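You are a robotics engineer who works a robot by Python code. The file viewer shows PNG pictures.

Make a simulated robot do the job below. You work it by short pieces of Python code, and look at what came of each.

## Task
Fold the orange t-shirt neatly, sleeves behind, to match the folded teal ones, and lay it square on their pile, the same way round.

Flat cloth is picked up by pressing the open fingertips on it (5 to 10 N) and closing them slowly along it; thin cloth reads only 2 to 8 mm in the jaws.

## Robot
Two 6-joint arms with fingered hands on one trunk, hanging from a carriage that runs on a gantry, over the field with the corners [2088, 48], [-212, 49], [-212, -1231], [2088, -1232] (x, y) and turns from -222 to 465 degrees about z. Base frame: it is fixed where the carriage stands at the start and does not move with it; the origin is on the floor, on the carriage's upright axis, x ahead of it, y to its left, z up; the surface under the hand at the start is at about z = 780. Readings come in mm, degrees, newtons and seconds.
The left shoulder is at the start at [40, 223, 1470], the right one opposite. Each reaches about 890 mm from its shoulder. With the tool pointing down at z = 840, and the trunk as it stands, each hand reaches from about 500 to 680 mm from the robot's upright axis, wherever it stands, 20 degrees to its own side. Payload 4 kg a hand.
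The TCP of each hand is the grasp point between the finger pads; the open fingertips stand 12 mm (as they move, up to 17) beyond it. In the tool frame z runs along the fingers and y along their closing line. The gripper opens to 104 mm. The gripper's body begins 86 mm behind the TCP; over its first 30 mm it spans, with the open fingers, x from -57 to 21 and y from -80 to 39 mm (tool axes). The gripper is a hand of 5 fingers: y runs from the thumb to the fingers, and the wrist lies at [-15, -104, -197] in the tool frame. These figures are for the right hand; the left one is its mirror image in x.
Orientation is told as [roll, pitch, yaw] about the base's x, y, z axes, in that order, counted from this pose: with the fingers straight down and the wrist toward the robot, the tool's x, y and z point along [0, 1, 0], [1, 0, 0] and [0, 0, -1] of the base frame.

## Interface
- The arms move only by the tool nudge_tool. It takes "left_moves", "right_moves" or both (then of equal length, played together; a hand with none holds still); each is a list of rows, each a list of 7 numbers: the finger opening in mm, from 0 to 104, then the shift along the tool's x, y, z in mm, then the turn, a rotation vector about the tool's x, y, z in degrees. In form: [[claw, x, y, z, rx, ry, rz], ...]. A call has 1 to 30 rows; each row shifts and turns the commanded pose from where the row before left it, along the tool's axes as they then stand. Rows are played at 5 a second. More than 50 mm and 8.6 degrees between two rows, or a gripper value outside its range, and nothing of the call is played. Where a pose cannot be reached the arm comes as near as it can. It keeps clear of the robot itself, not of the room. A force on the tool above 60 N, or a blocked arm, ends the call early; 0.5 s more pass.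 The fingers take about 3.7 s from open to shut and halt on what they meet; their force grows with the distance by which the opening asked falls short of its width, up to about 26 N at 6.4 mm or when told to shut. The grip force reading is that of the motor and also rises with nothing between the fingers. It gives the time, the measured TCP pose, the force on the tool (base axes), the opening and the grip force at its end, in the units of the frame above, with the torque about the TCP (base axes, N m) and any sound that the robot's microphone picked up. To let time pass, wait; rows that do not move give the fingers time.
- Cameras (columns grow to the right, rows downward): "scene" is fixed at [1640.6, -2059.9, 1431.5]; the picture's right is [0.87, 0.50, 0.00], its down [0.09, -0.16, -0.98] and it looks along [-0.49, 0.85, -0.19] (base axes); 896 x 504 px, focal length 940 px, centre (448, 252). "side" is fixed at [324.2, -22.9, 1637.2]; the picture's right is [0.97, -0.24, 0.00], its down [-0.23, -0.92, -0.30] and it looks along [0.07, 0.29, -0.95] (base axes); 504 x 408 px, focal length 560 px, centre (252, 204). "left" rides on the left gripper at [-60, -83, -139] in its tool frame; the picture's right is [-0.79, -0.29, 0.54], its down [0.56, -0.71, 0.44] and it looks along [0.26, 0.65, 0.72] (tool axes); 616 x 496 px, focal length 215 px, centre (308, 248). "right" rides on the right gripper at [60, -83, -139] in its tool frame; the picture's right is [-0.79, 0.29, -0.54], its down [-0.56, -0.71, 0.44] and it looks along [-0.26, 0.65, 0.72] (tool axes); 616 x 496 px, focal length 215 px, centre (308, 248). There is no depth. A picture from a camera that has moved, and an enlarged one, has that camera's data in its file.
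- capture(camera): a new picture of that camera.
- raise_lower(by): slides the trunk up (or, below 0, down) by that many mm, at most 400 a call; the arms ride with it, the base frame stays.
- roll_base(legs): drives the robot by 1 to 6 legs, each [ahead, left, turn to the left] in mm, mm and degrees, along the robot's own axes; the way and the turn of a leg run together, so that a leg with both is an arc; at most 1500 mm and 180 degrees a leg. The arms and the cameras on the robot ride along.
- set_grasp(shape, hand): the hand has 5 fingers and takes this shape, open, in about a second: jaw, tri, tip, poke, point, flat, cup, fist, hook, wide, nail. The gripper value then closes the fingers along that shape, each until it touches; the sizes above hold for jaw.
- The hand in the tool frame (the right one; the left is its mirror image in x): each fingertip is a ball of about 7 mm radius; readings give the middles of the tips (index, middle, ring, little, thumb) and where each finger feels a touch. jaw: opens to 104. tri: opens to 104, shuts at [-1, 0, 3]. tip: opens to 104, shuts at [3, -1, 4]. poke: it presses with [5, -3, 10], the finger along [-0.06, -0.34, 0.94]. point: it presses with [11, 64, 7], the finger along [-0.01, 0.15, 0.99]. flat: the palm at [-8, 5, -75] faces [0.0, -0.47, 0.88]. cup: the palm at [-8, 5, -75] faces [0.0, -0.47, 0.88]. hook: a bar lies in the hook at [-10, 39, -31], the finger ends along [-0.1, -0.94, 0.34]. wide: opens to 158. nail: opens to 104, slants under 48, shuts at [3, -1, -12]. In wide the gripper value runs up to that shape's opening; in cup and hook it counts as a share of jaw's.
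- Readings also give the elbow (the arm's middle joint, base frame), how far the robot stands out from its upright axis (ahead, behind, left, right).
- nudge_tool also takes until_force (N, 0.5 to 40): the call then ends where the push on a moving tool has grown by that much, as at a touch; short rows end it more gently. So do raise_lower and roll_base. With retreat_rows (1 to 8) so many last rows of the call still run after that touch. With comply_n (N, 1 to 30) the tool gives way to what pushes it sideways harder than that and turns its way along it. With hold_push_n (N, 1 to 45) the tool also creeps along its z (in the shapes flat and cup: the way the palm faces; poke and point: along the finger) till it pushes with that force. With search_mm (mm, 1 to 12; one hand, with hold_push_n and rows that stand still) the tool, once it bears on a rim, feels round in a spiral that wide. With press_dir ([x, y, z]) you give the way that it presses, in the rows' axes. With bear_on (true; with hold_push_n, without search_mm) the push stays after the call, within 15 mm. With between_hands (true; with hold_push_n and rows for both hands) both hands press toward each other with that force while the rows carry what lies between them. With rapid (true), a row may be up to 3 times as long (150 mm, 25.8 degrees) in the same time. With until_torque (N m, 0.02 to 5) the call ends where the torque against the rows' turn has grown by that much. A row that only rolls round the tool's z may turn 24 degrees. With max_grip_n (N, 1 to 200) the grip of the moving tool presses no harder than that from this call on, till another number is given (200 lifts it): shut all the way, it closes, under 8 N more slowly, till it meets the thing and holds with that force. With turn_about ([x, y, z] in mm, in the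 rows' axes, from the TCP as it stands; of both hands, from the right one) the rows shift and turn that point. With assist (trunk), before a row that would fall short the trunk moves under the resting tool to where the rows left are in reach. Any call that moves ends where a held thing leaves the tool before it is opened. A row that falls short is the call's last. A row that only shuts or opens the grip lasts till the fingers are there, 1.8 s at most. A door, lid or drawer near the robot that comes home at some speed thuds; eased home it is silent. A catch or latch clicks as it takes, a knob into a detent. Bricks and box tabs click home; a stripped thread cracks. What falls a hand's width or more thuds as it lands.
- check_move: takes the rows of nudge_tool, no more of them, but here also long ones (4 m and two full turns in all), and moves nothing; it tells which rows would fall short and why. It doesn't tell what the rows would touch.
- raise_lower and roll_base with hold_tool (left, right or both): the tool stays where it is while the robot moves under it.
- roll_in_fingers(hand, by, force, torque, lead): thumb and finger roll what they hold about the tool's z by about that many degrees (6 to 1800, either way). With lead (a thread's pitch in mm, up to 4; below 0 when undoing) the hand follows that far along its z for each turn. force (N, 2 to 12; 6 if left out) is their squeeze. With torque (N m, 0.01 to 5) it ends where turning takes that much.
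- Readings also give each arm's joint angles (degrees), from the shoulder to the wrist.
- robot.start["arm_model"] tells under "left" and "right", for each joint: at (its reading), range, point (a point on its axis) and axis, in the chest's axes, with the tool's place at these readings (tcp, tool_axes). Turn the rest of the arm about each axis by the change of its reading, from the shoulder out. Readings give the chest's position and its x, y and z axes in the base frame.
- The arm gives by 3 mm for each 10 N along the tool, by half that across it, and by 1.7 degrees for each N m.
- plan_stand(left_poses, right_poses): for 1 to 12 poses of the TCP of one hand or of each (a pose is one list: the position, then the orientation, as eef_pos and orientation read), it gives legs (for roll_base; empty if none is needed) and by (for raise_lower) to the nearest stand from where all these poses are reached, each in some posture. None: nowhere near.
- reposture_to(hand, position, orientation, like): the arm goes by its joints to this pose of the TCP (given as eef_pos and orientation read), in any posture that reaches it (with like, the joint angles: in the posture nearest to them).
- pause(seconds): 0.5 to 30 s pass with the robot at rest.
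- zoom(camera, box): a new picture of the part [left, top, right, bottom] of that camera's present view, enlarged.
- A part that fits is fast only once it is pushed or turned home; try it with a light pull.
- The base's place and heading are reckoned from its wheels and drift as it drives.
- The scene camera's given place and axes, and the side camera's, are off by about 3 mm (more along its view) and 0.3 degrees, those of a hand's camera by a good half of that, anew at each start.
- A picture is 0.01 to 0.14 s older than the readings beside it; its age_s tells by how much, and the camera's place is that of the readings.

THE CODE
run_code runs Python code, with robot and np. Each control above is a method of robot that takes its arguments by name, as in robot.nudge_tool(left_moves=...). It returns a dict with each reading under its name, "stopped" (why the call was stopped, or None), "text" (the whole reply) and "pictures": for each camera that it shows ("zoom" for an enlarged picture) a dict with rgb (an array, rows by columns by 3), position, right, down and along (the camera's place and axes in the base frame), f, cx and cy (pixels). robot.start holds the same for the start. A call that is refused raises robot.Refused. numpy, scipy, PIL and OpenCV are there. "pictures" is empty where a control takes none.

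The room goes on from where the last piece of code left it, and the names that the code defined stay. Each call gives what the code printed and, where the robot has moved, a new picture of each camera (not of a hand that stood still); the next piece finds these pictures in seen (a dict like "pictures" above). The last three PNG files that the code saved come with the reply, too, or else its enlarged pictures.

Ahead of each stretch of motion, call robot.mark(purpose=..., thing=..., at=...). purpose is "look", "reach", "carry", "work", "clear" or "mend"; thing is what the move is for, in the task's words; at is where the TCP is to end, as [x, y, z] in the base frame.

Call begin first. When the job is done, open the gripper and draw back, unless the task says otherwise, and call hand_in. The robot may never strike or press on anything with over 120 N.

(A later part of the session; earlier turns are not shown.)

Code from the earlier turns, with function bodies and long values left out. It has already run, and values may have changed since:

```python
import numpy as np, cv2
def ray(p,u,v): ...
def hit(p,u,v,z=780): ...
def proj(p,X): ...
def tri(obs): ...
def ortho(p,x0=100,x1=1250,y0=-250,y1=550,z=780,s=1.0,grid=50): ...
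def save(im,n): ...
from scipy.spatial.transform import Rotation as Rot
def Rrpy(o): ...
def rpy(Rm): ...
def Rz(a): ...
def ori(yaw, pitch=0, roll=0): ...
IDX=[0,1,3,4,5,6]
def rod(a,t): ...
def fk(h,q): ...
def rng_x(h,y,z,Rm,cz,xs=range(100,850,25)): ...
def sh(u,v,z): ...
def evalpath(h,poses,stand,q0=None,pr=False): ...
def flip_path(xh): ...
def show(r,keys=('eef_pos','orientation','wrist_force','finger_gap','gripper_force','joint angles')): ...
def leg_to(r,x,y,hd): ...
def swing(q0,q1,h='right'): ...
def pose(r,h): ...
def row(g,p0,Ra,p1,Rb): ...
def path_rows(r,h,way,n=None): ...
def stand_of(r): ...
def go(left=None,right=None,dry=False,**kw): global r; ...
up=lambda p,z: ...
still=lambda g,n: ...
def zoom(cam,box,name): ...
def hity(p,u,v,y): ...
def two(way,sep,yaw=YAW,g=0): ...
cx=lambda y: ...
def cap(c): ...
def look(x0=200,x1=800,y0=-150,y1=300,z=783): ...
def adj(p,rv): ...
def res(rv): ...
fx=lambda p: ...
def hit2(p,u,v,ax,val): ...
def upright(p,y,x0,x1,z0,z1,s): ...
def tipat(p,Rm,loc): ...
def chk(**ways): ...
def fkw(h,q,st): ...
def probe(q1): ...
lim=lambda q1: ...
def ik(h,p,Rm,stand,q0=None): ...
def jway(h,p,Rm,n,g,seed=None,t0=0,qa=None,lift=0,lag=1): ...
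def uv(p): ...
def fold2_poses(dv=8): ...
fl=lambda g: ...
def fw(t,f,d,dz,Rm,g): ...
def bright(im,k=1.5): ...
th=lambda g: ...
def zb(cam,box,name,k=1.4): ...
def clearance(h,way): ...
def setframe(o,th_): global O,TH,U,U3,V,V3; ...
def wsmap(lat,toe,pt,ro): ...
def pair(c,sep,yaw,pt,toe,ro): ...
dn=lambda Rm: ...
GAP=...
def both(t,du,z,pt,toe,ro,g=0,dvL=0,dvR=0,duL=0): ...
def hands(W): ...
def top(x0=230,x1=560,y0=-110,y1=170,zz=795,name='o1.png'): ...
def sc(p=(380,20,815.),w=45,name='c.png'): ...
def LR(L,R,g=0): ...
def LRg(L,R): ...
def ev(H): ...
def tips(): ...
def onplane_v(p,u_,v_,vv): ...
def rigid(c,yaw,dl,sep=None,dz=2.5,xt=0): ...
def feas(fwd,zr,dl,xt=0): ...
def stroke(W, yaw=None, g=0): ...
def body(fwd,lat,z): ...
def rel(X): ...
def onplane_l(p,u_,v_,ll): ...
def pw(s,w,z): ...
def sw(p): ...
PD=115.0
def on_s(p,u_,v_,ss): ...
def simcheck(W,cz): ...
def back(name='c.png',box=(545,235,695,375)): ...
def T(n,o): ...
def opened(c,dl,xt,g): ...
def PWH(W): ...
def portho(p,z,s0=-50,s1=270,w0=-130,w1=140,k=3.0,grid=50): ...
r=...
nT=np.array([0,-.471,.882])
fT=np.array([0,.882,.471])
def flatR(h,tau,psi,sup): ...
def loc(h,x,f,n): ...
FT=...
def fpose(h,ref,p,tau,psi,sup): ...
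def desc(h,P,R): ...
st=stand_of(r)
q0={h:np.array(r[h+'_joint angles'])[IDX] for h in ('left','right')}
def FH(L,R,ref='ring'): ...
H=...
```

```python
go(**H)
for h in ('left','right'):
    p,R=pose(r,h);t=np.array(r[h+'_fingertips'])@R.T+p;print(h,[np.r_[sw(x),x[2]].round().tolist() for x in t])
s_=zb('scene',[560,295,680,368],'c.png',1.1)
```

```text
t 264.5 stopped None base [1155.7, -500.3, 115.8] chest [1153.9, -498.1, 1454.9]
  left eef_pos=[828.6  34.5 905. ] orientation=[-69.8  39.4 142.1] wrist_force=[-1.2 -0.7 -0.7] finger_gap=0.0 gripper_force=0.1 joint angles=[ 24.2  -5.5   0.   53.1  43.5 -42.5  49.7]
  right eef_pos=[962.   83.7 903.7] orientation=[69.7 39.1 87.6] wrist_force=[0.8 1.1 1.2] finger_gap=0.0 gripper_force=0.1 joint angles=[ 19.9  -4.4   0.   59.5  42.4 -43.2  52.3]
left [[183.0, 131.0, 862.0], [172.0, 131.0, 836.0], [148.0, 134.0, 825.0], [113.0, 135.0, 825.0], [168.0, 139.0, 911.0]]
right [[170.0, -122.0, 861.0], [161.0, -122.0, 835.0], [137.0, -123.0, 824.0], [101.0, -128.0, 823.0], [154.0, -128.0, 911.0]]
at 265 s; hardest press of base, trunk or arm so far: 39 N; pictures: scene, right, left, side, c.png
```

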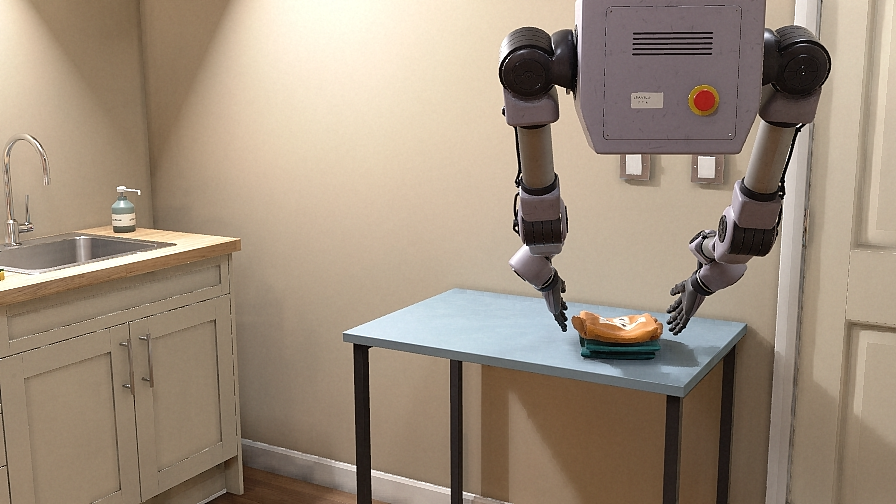

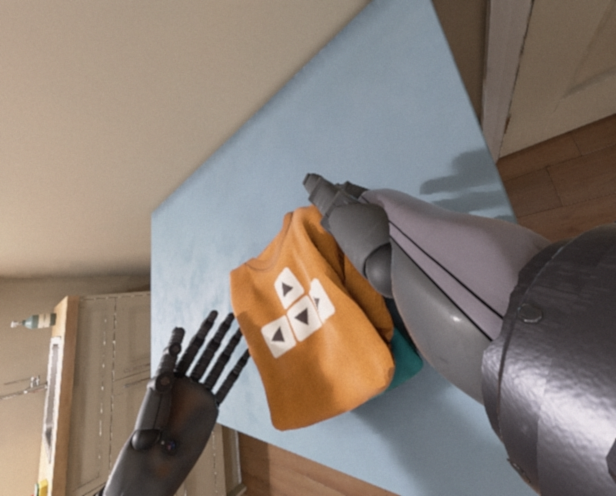

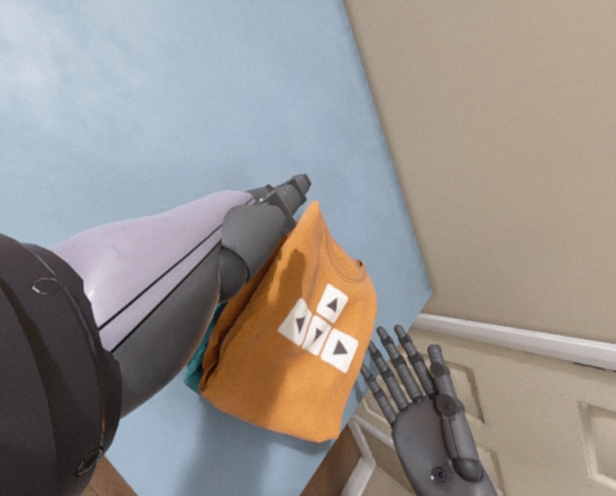

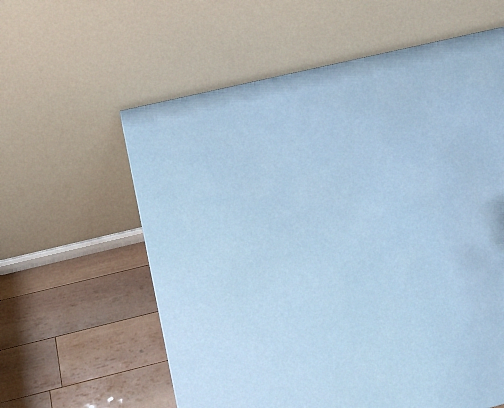

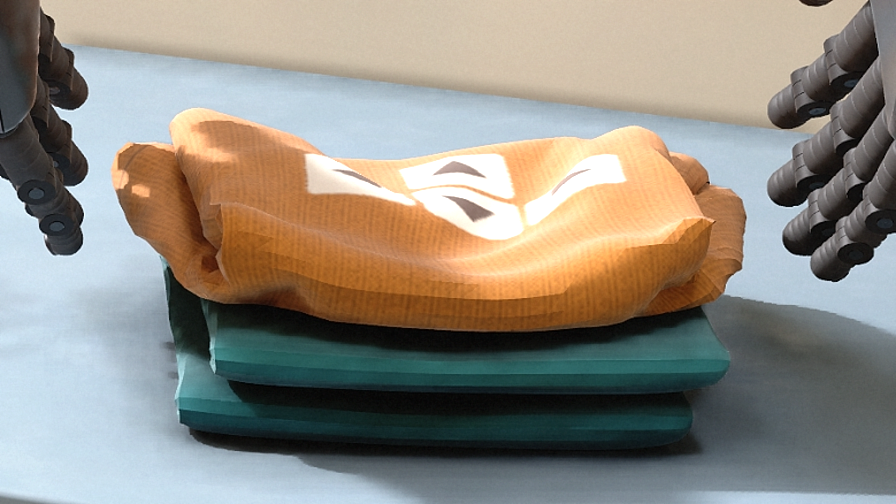

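```python
H=FH([(4,148,116,825,43,10,95),(12,147,91,832,43,10,95)],
     [(4,135,-104,825,43,10,95),(12,134,-75,832,43,10,95)])
print(ev(H))
go(**H)
s_=zb('scene',[560,295,680,368],'c.png',1.1)
a=zb('left',[150,170,470,460],'a.png',1.0);b=zb('right',[150,170,470,460],'b.png',1.0)
```

```text
([(np.float64(3.3), 40, 1), (np.float64(2.1), 42, 1)], 'every row is in reach')
t 267.4 stopped None base [1155.7, -500.3, 115.9] chest [1153.7, -498.2, 1454.9]
  left eef_pos=[866.1  51.9 910.8] orientation=[-69.5  39.2 142.8] wrist_force=[-2.9 -0.5 -0.4] finger_gap=0.0 gripper_force=0.2 joint angles=[ 23.7 -10.3   0.   53.7  36.5 -40.3  53.6]
  right eef_pos=[918.8  61.6 911.7] orientation=[70.2 39.2 87.8] wrist_force=[0.8 1.1 0.9] finger_gap=0.0 gripper_force=0.1 joint angles=[ 19.4  -9.9   0.   60.2  35.7 -41.5  55.5]
at 268 s; hardest press of base, trunk or arm so far: 39 N; pictures: scene, right, left, side, c.png, a.png, b.png
```

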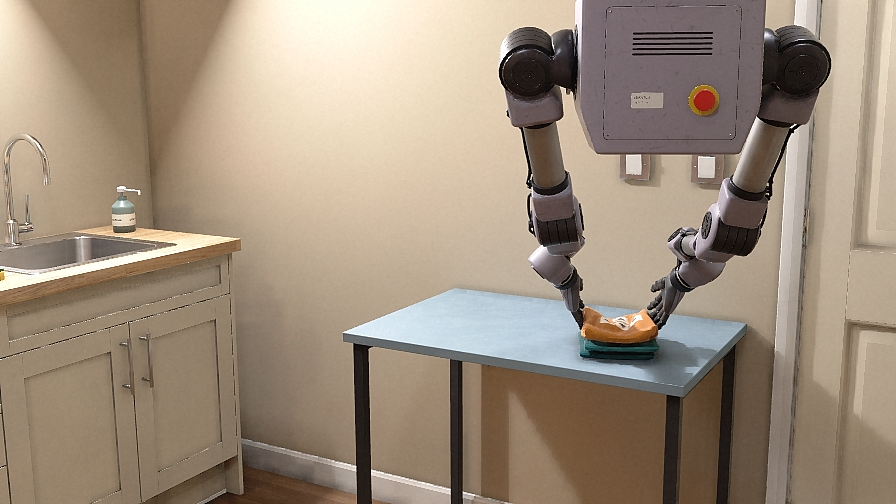

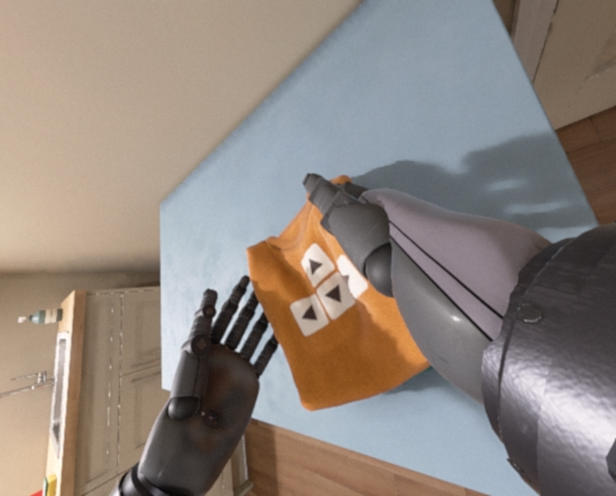

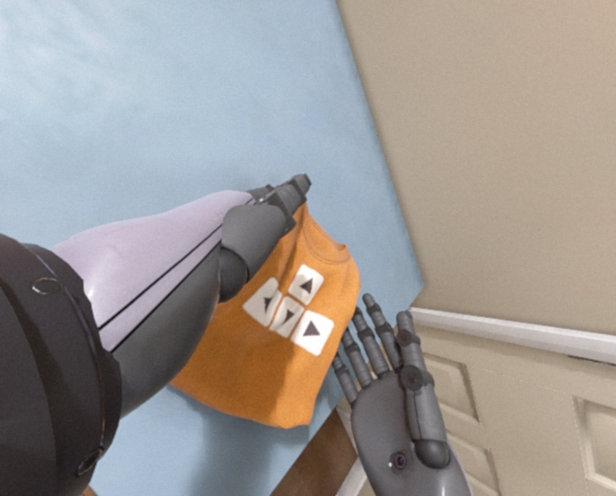

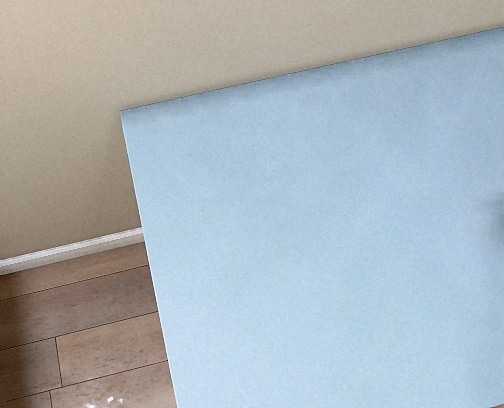

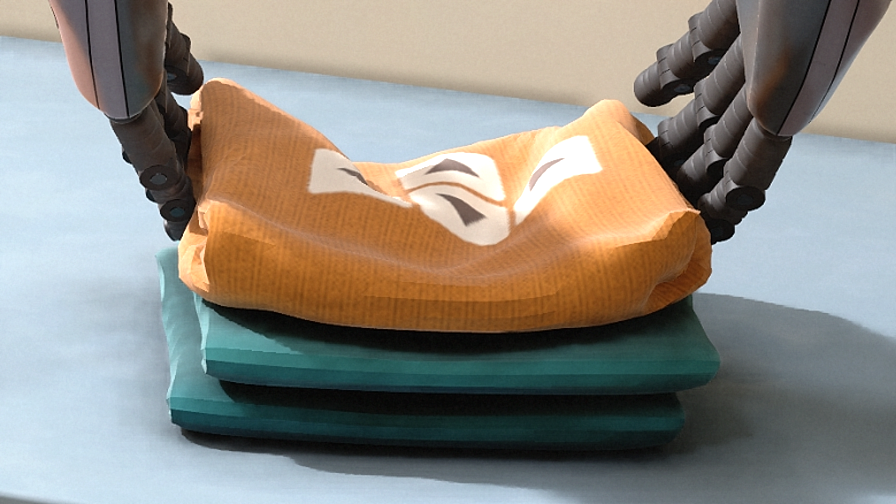

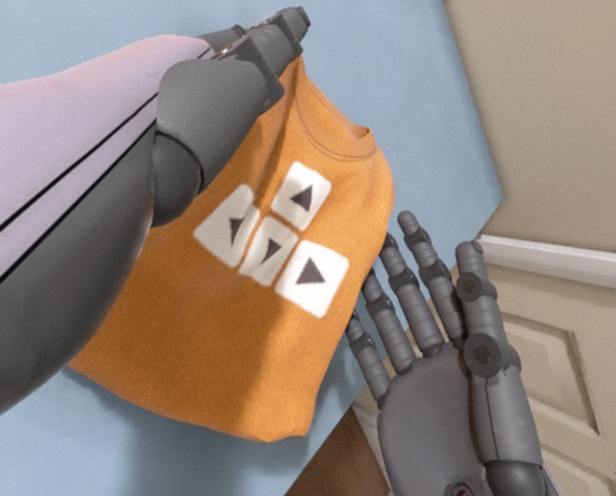

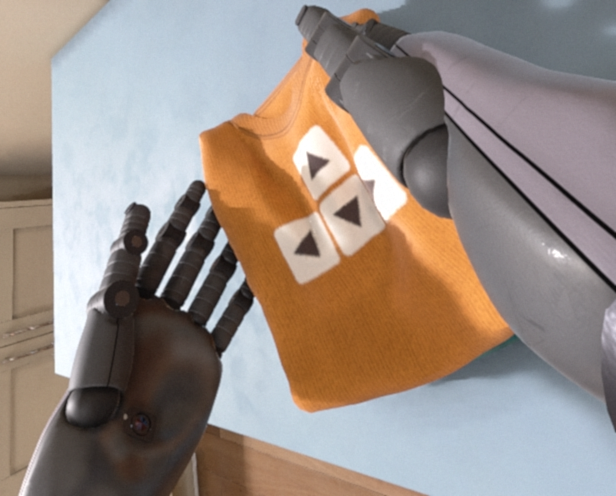

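```python
def FP(W,wc=9):
    # palms about the pile's axis wc; reference: the point (x=0,f=0) on the finger plane
    out={}
    for h,sg in (('left',1),('right',-1)):
        out[h]=[]
        for t,s,w,z,tau,psi,sup in W:
            R=flatR(h,tau,psi,sup);out[h].append((t,pw(s,wc+sg*w,z)-R@loc(h,0,0,-58),R,104))
    return out
H1=FH([(3,139,91,834,43,10,95),(7,139,118,840,43,10,95),(11,150,128,885,38,14,80)],
      [(3,126,-75,834,43,10,95),(7,126,-102,840,43,10,95),(11,145,-112,885,38,14,80)])
H2=FP([(19,125,88,915,14,24,30),(25,132,70,895,4,26,2)])
H={h:H1[h]+H2[h] for h in H1}
print(ev(H))
for h in H:
    rows,poses=path_rows(r,h,H[h]);A=np.array(rows);print(h,np.linalg.norm(A[:,1:4],axis=1).max().round(1),np.linalg.norm(A[:,4:],axis=1).max().round(1))
    print([desc(h,*x)['ring'] for x in poses[::2]]);print([desc(h,*x)['thumb'] for x in poses[::2]]);print(desc(h,*poses[-1]))
```

```text
([(np.float64(2.0), 19, 12), (np.float64(1.5), 19, 10)], 'every row is in reach')
left 14.0 7.5
[[144, 91, 832], [139, 91, 834], [139, 104, 836], [139, 118, 840], [143, 125, 863], [150, 128, 885], [168, 129, 894], [183, 124, 892], [194, 114, 886], [201, 101, 887], [205, 95, 889], [209, 87, 892], [213, 79, 897]]
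[[165, 95, 922], [161, 95, 924], [161, 108, 926], [161, 122, 930], [159, 119, 954], [159, 112, 976], [160, 99, 982], [157, 84, 971], [151, 67, 953], [142, 52, 938], [138, 43, 926], [137, 35, 915], [137, 27, 904]]
{'index': [191, 34, 897], 'middle': [212, 51, 897], 'ring': [213, 79, 897], 'little': [201, 110, 897], 'thumb': [137, 27, 904], 'palm': [109, 100, 908], 'cam': [-17, 86, 933], 'wrist': [-22, 173, 974]}
right 14.1 7.5
[[130, -73, 833], [126, -75, 834], [126, -88, 836], [126, -102, 840], [135, -110, 863], [145, -112, 885], [163, -111, 894], [179, -106, 892], [193, -96, 886], [201, -83, 887], [206, -77, 889], [210, -69, 892], [213, -61, 897]]
[[152, -78, 922], [148, -79, 924], [148, -92, 926], [148, -106, 930], [151, -104, 954], [154, -96, 976], [155, -82, 982], [153, -66, 971], [149, -50, 953], [142, -34, 938], [139, -25, 926], [137, -16, 915], [137, -9, 904]]
{'index': [191, -16, 897], 'middle': [212, -33, 897], 'ring': [213, -61, 897], 'little': [201, -92, 897], 'thumb': [137, -9, 904], 'palm': [109, -82, 908], 'cam': [-17, -68, 933], 'wrist': [-22, -155, 974]}
at 268 s; hardest press of base, trunk or arm so far: 39 N; pictures: scene, side
```

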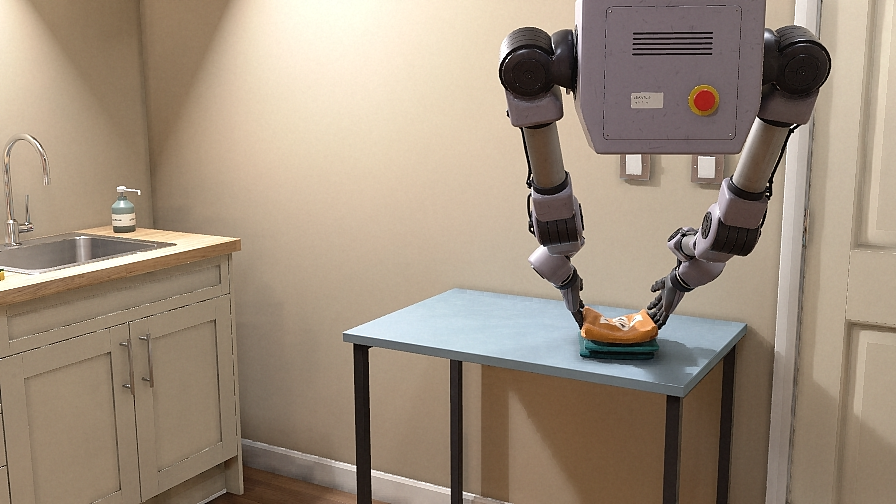

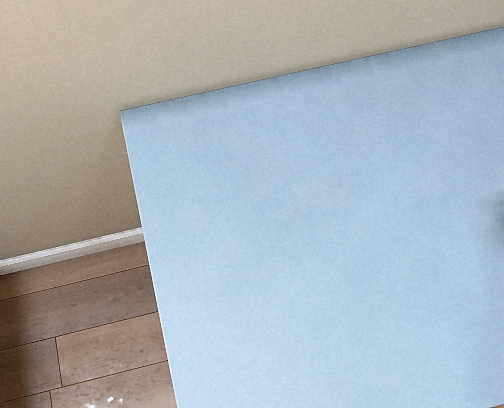

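```python
go(left=H1['left'][:2],right=H1['right'][:2])
s_=zb('scene',[560,295,680,368],'c.png',1.1)
a=zb('left',[150,170,470,460],'a.png',1.0);b=zb('right',[150,170,470,460],'b.png',1.0)
```

```text
t 270.4 stopped None base [1155.7, -500.3, 115.8] chest [1153.8, -498.3, 1454.9]
  left eef_pos=[846.7  34.  919.3] orientation=[-70.4  39.1 142.2] wrist_force=[-1.2 -0.5 -1.1] finger_gap=0.0 gripper_force=0.1 joint angles=[ 20.7  -7.9   0.   60.2  38.4 -43.9  54.2]
  right eef_pos=[947.2  65.  919.2] orientation=[70.2 39.2 87.9] wrist_force=[0.8 1.  0.8] finger_gap=0.0 gripper_force=0.0 joint angles=[ 16.6  -7.3   0.   66.3  37.1 -45.1  56.5]
at 270 s; hardest press of base, trunk or arm so far: 39 N; pictures: scene, right, left, side, c.png, a.png, b.png
```

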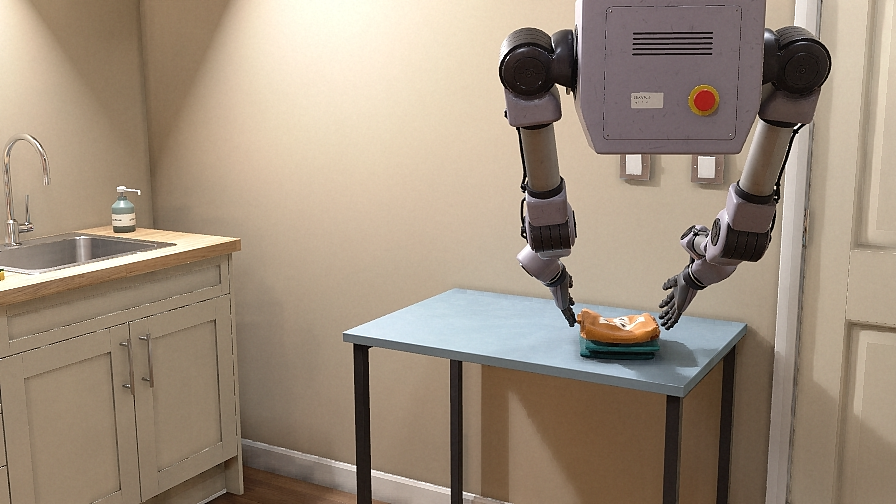

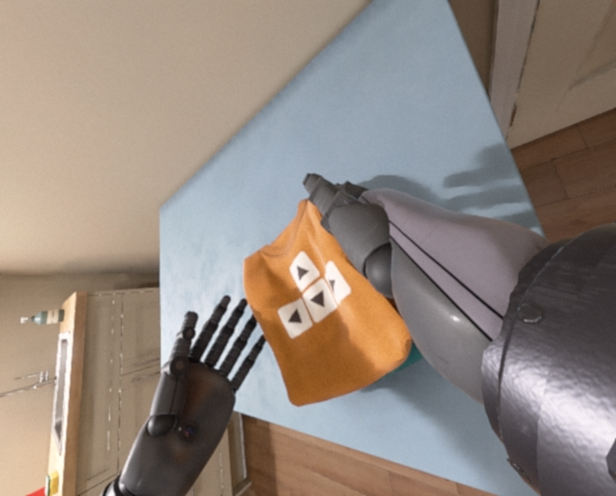

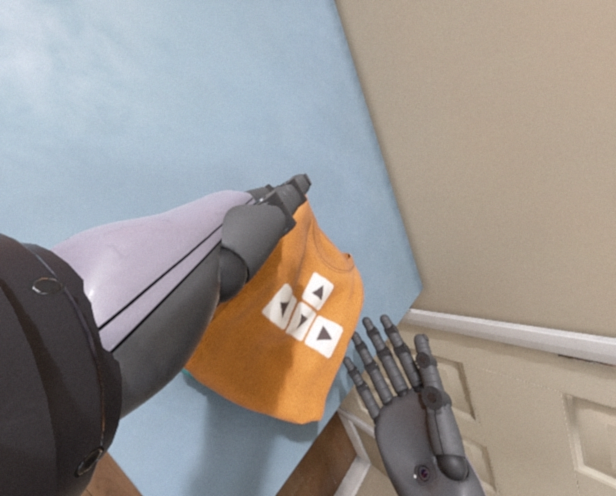

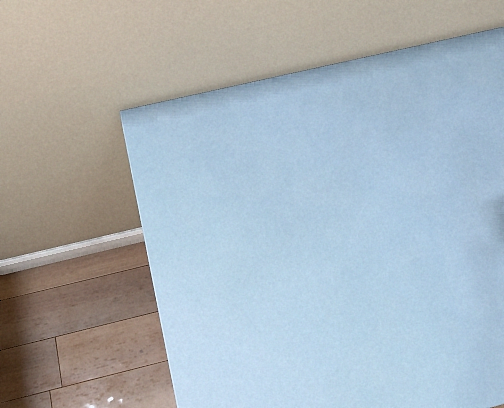

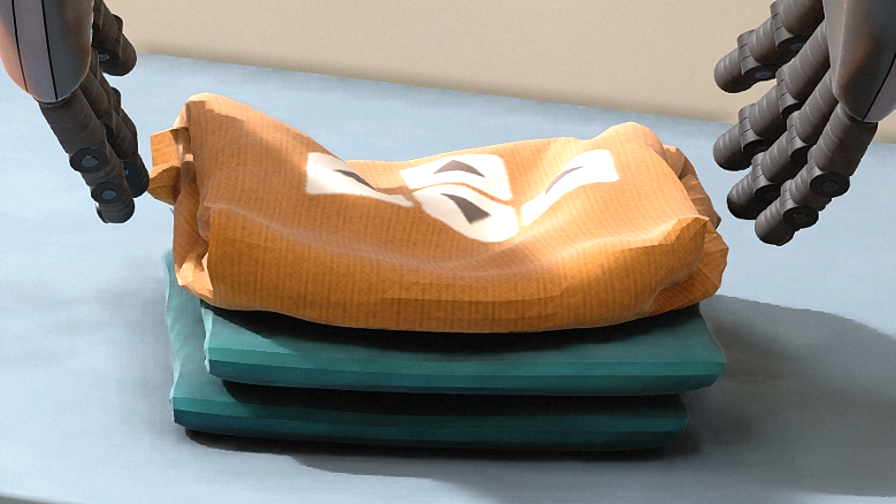

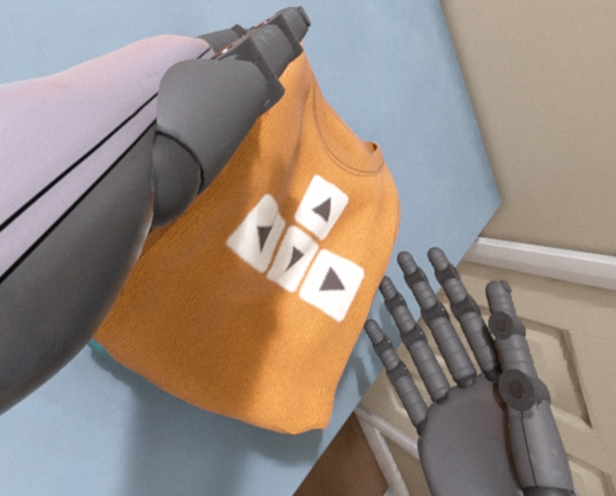

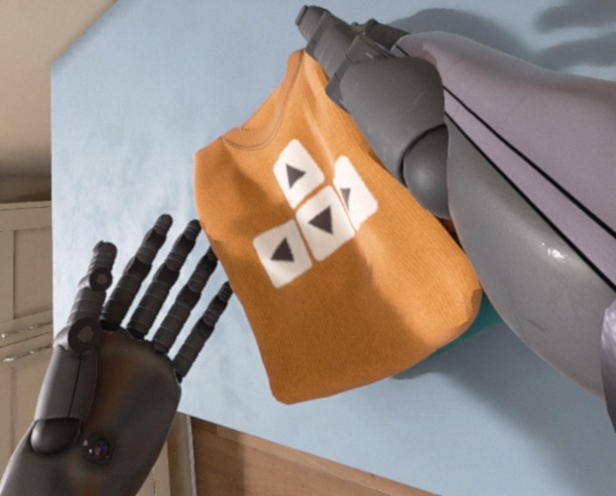

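```python
H1b=FH([(4,150,128,885,38,14,80)],[(4,145,-112,885,38,14,80)])
H2=FP([(12,122,88,918,14,24,30),(18,126,70,890,4,26,2),(24,126,69,845,3,26,0)],wc=10)
H={h:H1b[h]+H2[h] for h in H1b}
print(ev(H))
go(**H)
s_=zb('scene',[550,285,690,368],'a.png',1.1)
r=robot.nudge_tool(left_moves=still(104,8),right_moves=still(104,8),hold_push_n=10);show(r)
for h in ('left','right'): print(desc(h,*pose(r,h)))
s_=zb('scene',[550,285,690,368],'c.png',1.1)
```

```text
([(np.float64(-25.5), 16, 14), (np.float64(-22.4), 16, 23)], 'left hand would fall short: row 20, 21, 22, 23, 24 (row 20: the arm is stretched; short by 4.0 mm and 0.0 degrees; the last pose is in reach with the trunk moved by -150.0 mm; with assist the robot lo')
CHECK: left hand would fall short: row 20, 21, 22, 23, 24 (row 20: the arm is stretched; short by 4.0 mm and 0.0 degrees; the last pose is in reach with the trunk moved by -150.0 mm; with assist the robot looks for a place from which the rows are in reach)
right hand would fall short: row 21, 22, 23, 24 (row 21: the arm is stretched; short by 8.0 mm and 0.0 degrees; the last pose is in reach with the trunk moved by -100.0 mm; with assist the robot looks for a place from which the rows are in reach)
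left fingertips at the last pose, as now bent (base frame): [[836.0, 120.0, 850.0], [811.0, 132.0, 850.0], [786.0, 121.0, 846.0], [762.0, 97.0, 849.0], [861.0, 75.0, 855.0]]
right fingertips at the last 
t 272.4 stopped None base [1155.7, -500.3, 115.8] chest [1153.8, -498.1, 1454.9]
  left eef_pos=[864.8  39.6 921.2] orientation=[-70.4  39.1 142.2] wrist_force=[-1.2 -0.1 -1. ] finger_gap=0.0 gripper_force=0.0 joint angles=[ 20.2 -10.1   0.   60.8  35.6 -43.3  55.3]
  right eef_pos=[926.1  52.9 920.5] orientation=[70.2 39.2 87.9] wrist_force=[0.6 0.9 1.1] finger_gap=0.0 gripper_force=0.0 joint angles=[ 16.4 -10.2   0.   66.1  33.8 -44.1  57.5]
{'index': [171, 96, 878], 'middle': [162, 96, 852], 'ring': [137, 98, 842], 'little': [103, 101, 842], 'thumb': [158, 103, 931], 'palm': [80, 114, 932], 'cam': [50, 141, 1054], 'wrist': [-30, 189, 1027]}
{'index': [157, -74, 877], 'middle': [148, -75, 852], 'ring': [123, -77, 841], 'little': [89, -80, 841], 'thumb': [145, -81, 930], 'palm': [67, -93, 931], 'cam': [37, -119, 1053], 'wrist': [-43, -168, 1027]}
at 272 s; hardest press of base, trunk or arm so far: 39 N; pictures: scene, right, left, side, a.png, c.png
```

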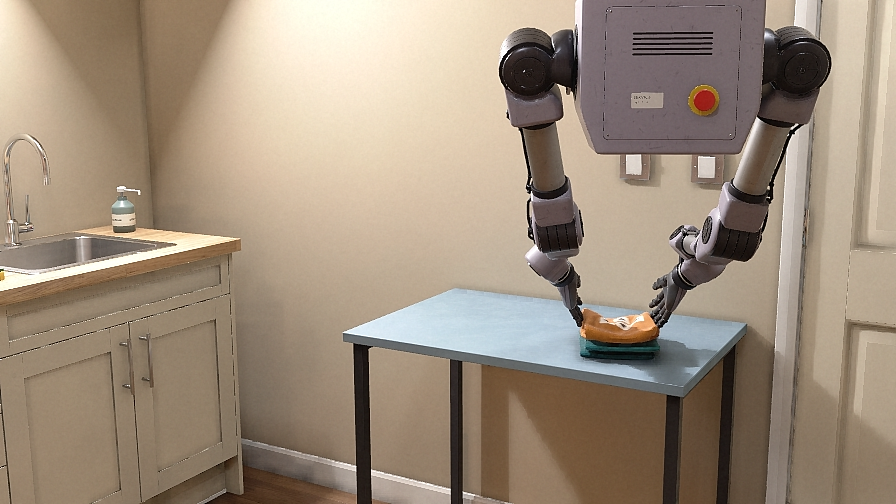

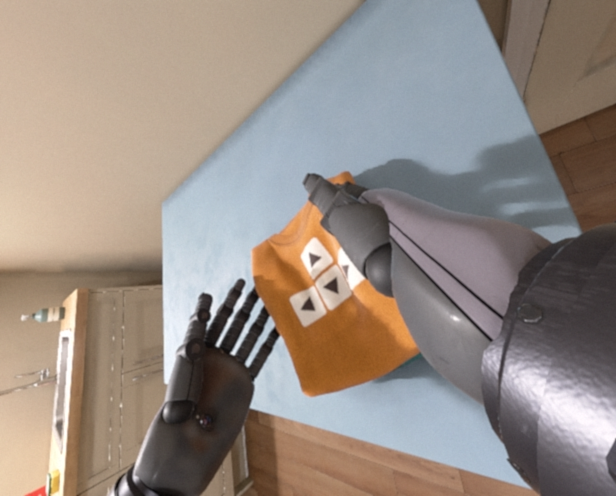

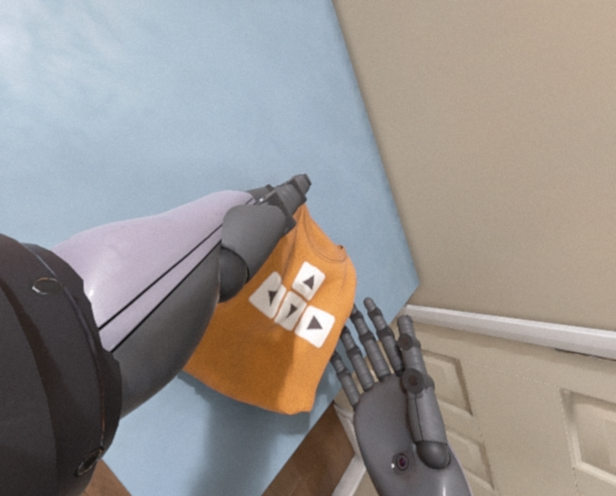

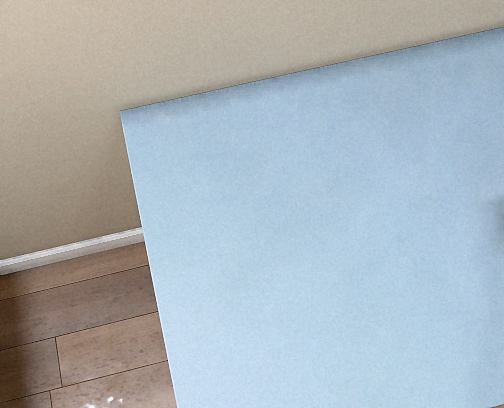

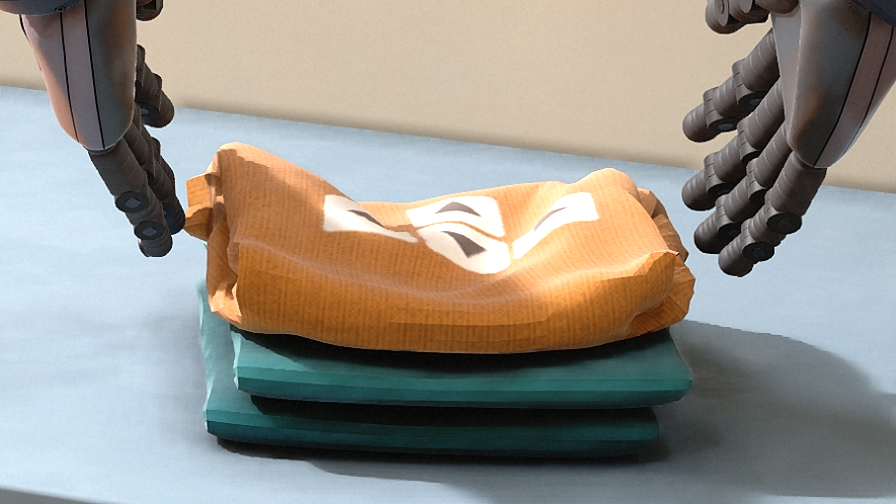

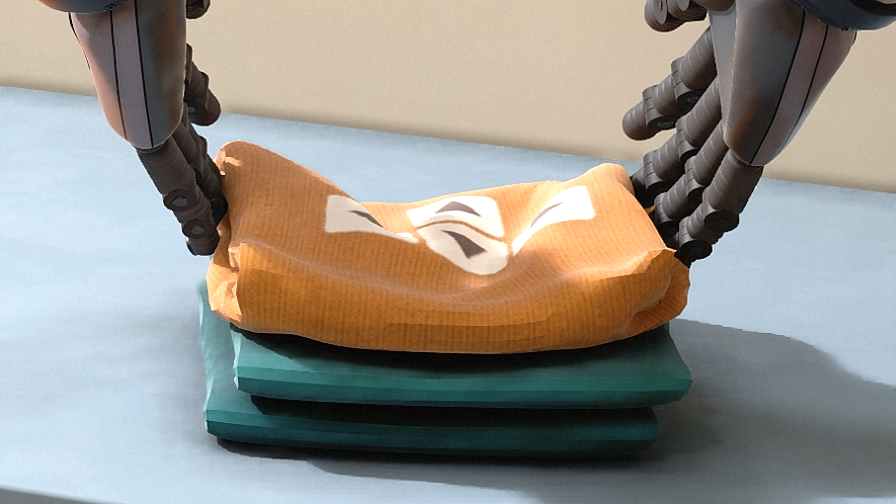

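```python
H1b=FH([(3,139,114,848,43,10,95),(7,150,126,895,38,14,80)],[(3,126,-96,848,43,10,95),(7,145,-110,895,38,14,80)])
H2=FP([(15,122,88,935,14,24,30),(21,126,69,925,3,26,0)],wc=10)
H={h:H1b[h]+H2[h] for h in H1b}
print(ev(H))
robot.mark(purpose='work',thing='orange t-shirt',at=[float(x) for x in pw(126,79,790)])
ok=go(**H)
if ok:
    r=robot.raise_lower(by=-78);show(r)
    for h in ('left','right'): print(desc(h,*pose(r,h)))
    s_=zb('scene',[550,285,690,368],'a.png',1.1)
```

```text
([(np.float64(2.4), 23, 9), (np.float64(2.0), 22, 9)], 'every row is in reach')
t 277.0 stopped None base [1155.7, -500.3, 115.8] chest [1153.7, -498.2, 1454.9]
  left eef_pos=[819.7  43.6 866.7] orientation=[ -0.3 -25.   89. ] wrist_force=[-0.6 -0.3 -0.5] finger_gap=0.0 gripper_force=0.1 joint angles=[ 23.1 -10.7   0.   51.6  41.1 -23.  -58.4]
  right eef_pos=[947.3 103.3 867.7] orientation=[ -0.4 -24.8 140.9] wrist_force=[ 0.8 -0.2 -0.2] finger_gap=0.0 gripper_force=0.1 joint angles=[ 21.7 -10.8   0.   53.6  37.  -21.9 -54.4]
t 278.5 stopped None base [1155.7, -500.3, 115.8] chest [1153.7, -498.0, 1376.9]
  left eef_pos=[819.9  44.2 789.7] orientation=[ -0.3 -25.   89. ] wrist_force=[-0.7 -0.4 -0.6] finger_gap=0.0 gripper_force=0.0 joint angles=[ 23.  -10.7   0.   51.8  40.8 -23.1 -58.2]
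  right eef_pos=[947.2 103.3 789.6] orientation=[ -0.3 -24.8 140.8] wrist_force=[ 0.6 -0.1  0.2] finger_gap=0.0 gripper_force=0.1 joint angles=[ 21.7 -10.8   0.   53.6  37.1 -22.  -54.4]
{'index': [186, 33, 851], 'middle': [207, 51, 851], 'ring': [208, 78, 851], 'little': [195, 110, 852], 'thumb': [131, 26, 855], 'palm': [103, 99, 860], 'cam': [-23, 86, 881], 'wrist': [-29, 172, 924]}
{'index': [186, -13, 850], 'middle': [207, -31, 851], 'ring': [207, -58, 851], 'little': [195, -90, 852], 'thumb': [131, -6, 855], 'palm': [102, -79, 860], 'cam': [-24, -64, 881], 'wrist': [-30, -150, 925]}
at 278 s; hardest press of base, trunk or arm so far: 39 N; pictures: scene, right, left, side, a.png
```

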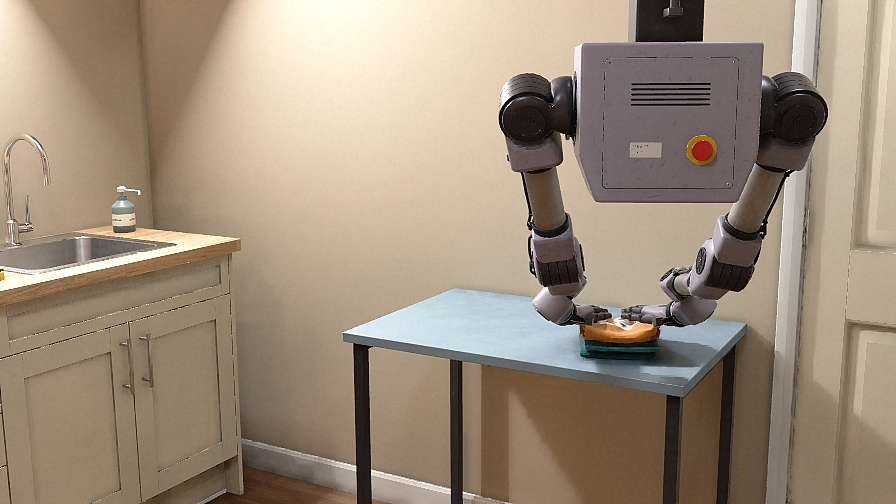

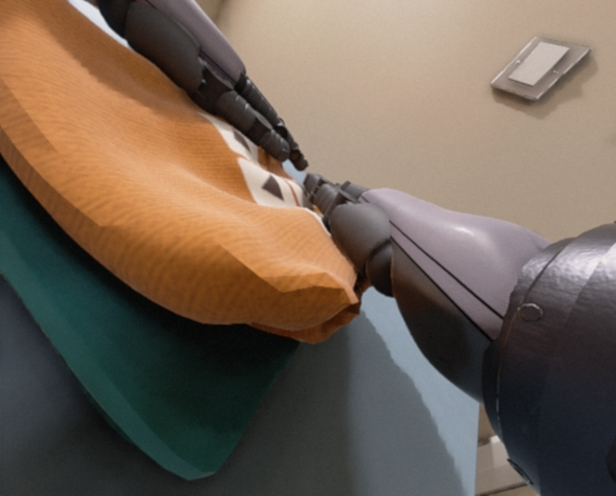

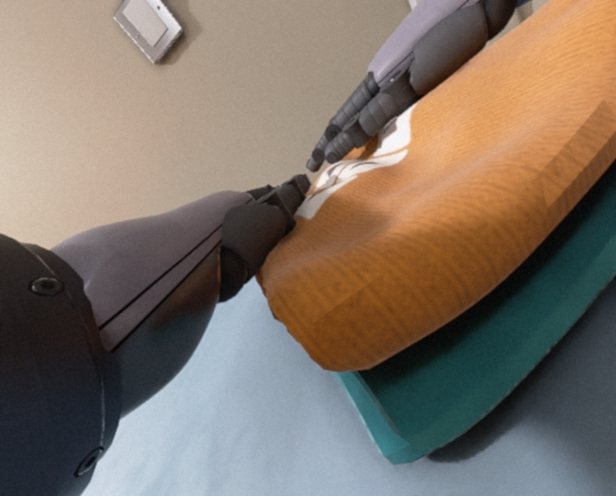

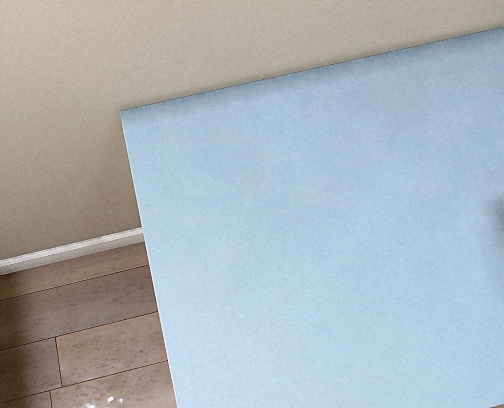

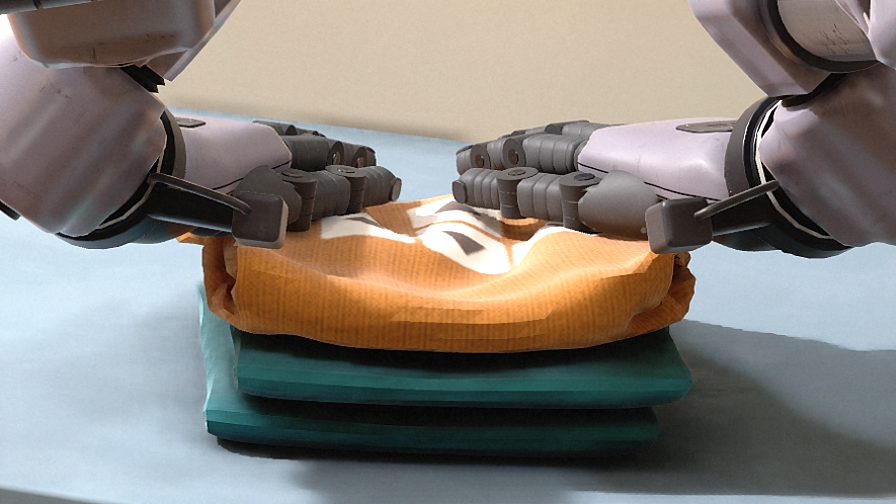

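```python
r=robot.nudge_tool(left_moves=still(104,9),right_moves=still(104,9),hold_push_n=10);show(r)
for h in ('left','right'): print(desc(h,*pose(r,h)))
s_=zb('scene',[550,285,690,368],'c.png',1.1)
```

```text
t 280.8 stopped None base [1155.7, -500.3, 115.8] chest [1153.4, -497.6, 1377.0]
  left eef_pos=[818.5  45.2 771.1] orientation=[ -0.6 -25.4  89.1] wrist_force=[-0.5 -0.9 10.2] finger_gap=96.0 gripper_force=0.0 joint angles=[ 26.1  -9.2   0.   44.3  52.8 -20.5 -69. ]
  right eef_pos=[947.  105.  769.4] orientation=[  0.  -25.3 140.6] wrist_force=[ 1.2 -2.5  9.7] finger_gap=96.0 gripper_force=0.0 joint angles=[ 24.6  -9.2   0.   46.1  49.6 -18.9 -65.6]
{'index': [187, 34, 833], 'middle': [208, 52, 833], 'ring': [209, 79, 833], 'little': [197, 111, 833], 'thumb': [133, 28, 837], 'palm': [104, 101, 841], 'cam': [-22, 87, 862], 'wrist': [-28, 174, 905]}
{'index': [187, -15, 831], 'middle': [208, -32, 831], 'ring': [209, -60, 832], 'little': [196, -91, 832], 'thumb': [133, -7, 835], 'palm': [104, -80, 840], 'cam': [-22, -65, 860], 'wrist': [-30, -152, 903]}
at 281 s; hardest press of base, trunk or arm so far: 39 N; pictures: scene, right, left, side, c.png
```

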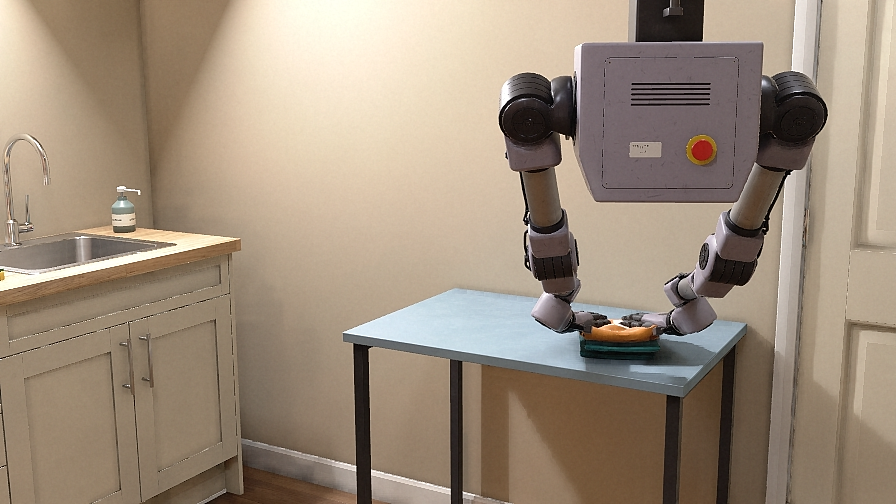

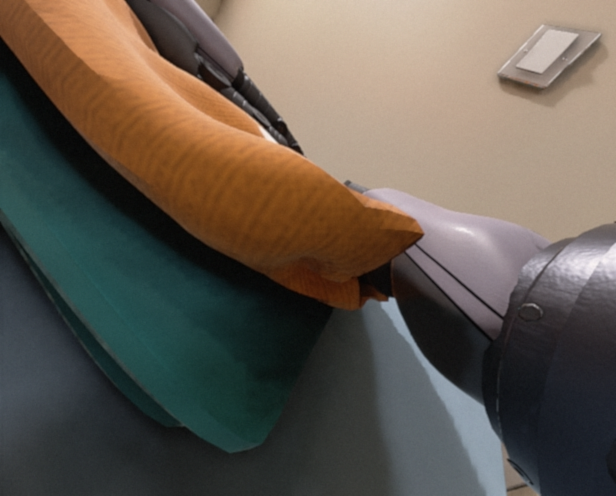

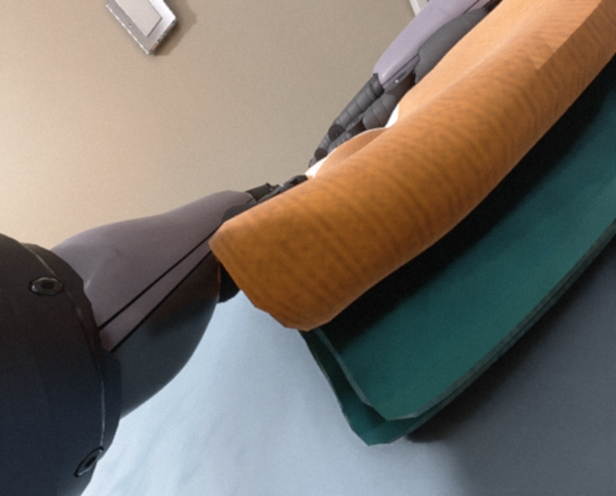

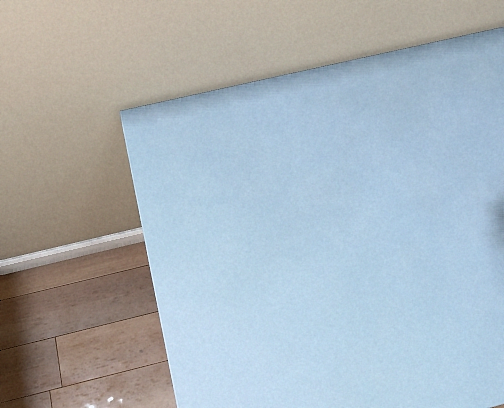

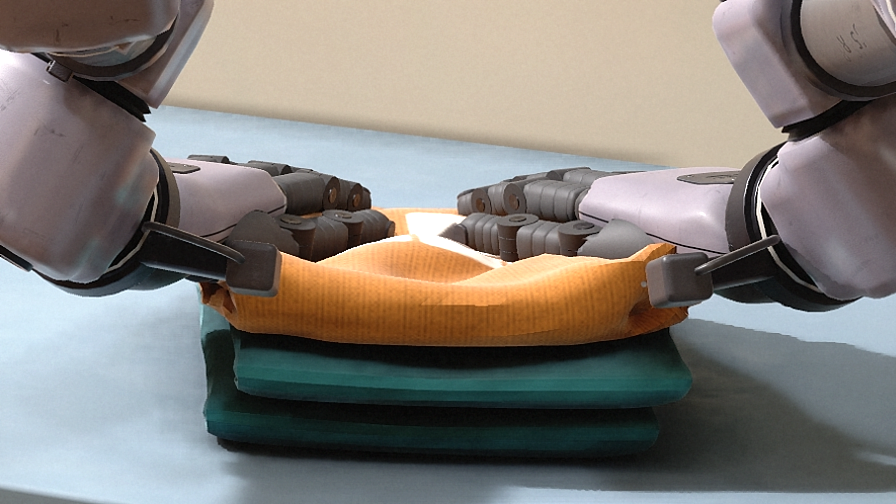

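```python
H=FP([(5,124,69,875,3,26,0),(9,80,69,895,5,26,0),(13,25,69,892,6,26,0)],wc=10);print(ev(H))
ok=go(**H)
s_=zb('scene',[550,285,690,368],'c.png',1.1)
a=zb('left',[270,120,616,440],'a.png',1.0);b=zb('right',[0,120,346,440],'b.png',1.0)
```

```text
([(np.float64(-6.4), 22, 7), (np.float64(-6.1), 21, 7)], "left hand would fall short: row 5, 6, 7, 8, 9, 10, 11, 12, 13 (row 5: the arm would meet the robot's body; short by 5.0 mm and 0.0 degrees; another posture of the arm reaches the last pose; with assis")
CHECK: left hand would fall short: row 5, 6, 7, 8, 9, 10, 11, 12, 13 (row 5: the arm would meet the robot's body; short by 5.0 mm and 0.0 degrees; another posture of the arm reaches the last pose; with assist the robot looks for a place from which the rows are in reach)
right hand would fall short: row 6, 7, 8, 9, 10, 11, 12, 13 (row 6: the arm would meet the robot's body; short by 9.0 mm and 0.0 degrees; another posture of the arm reaches the last pose; with assist the robot looks for a place from which the rows are in reach)
left fingertips at the last pose, as now bent (base frame): [[881.0, 27.0, 888.0], [856.0, 39.0, 887.0], [831.0, 30.0, 889.0], [806.0, 4.0, 890.0], [905.0, -19.0, 894.0]]
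rig
at 282 s; hardest press of base, trunk or arm so far: 39 N; pictures: scene, right, side, c.png, a.png, b.png
```

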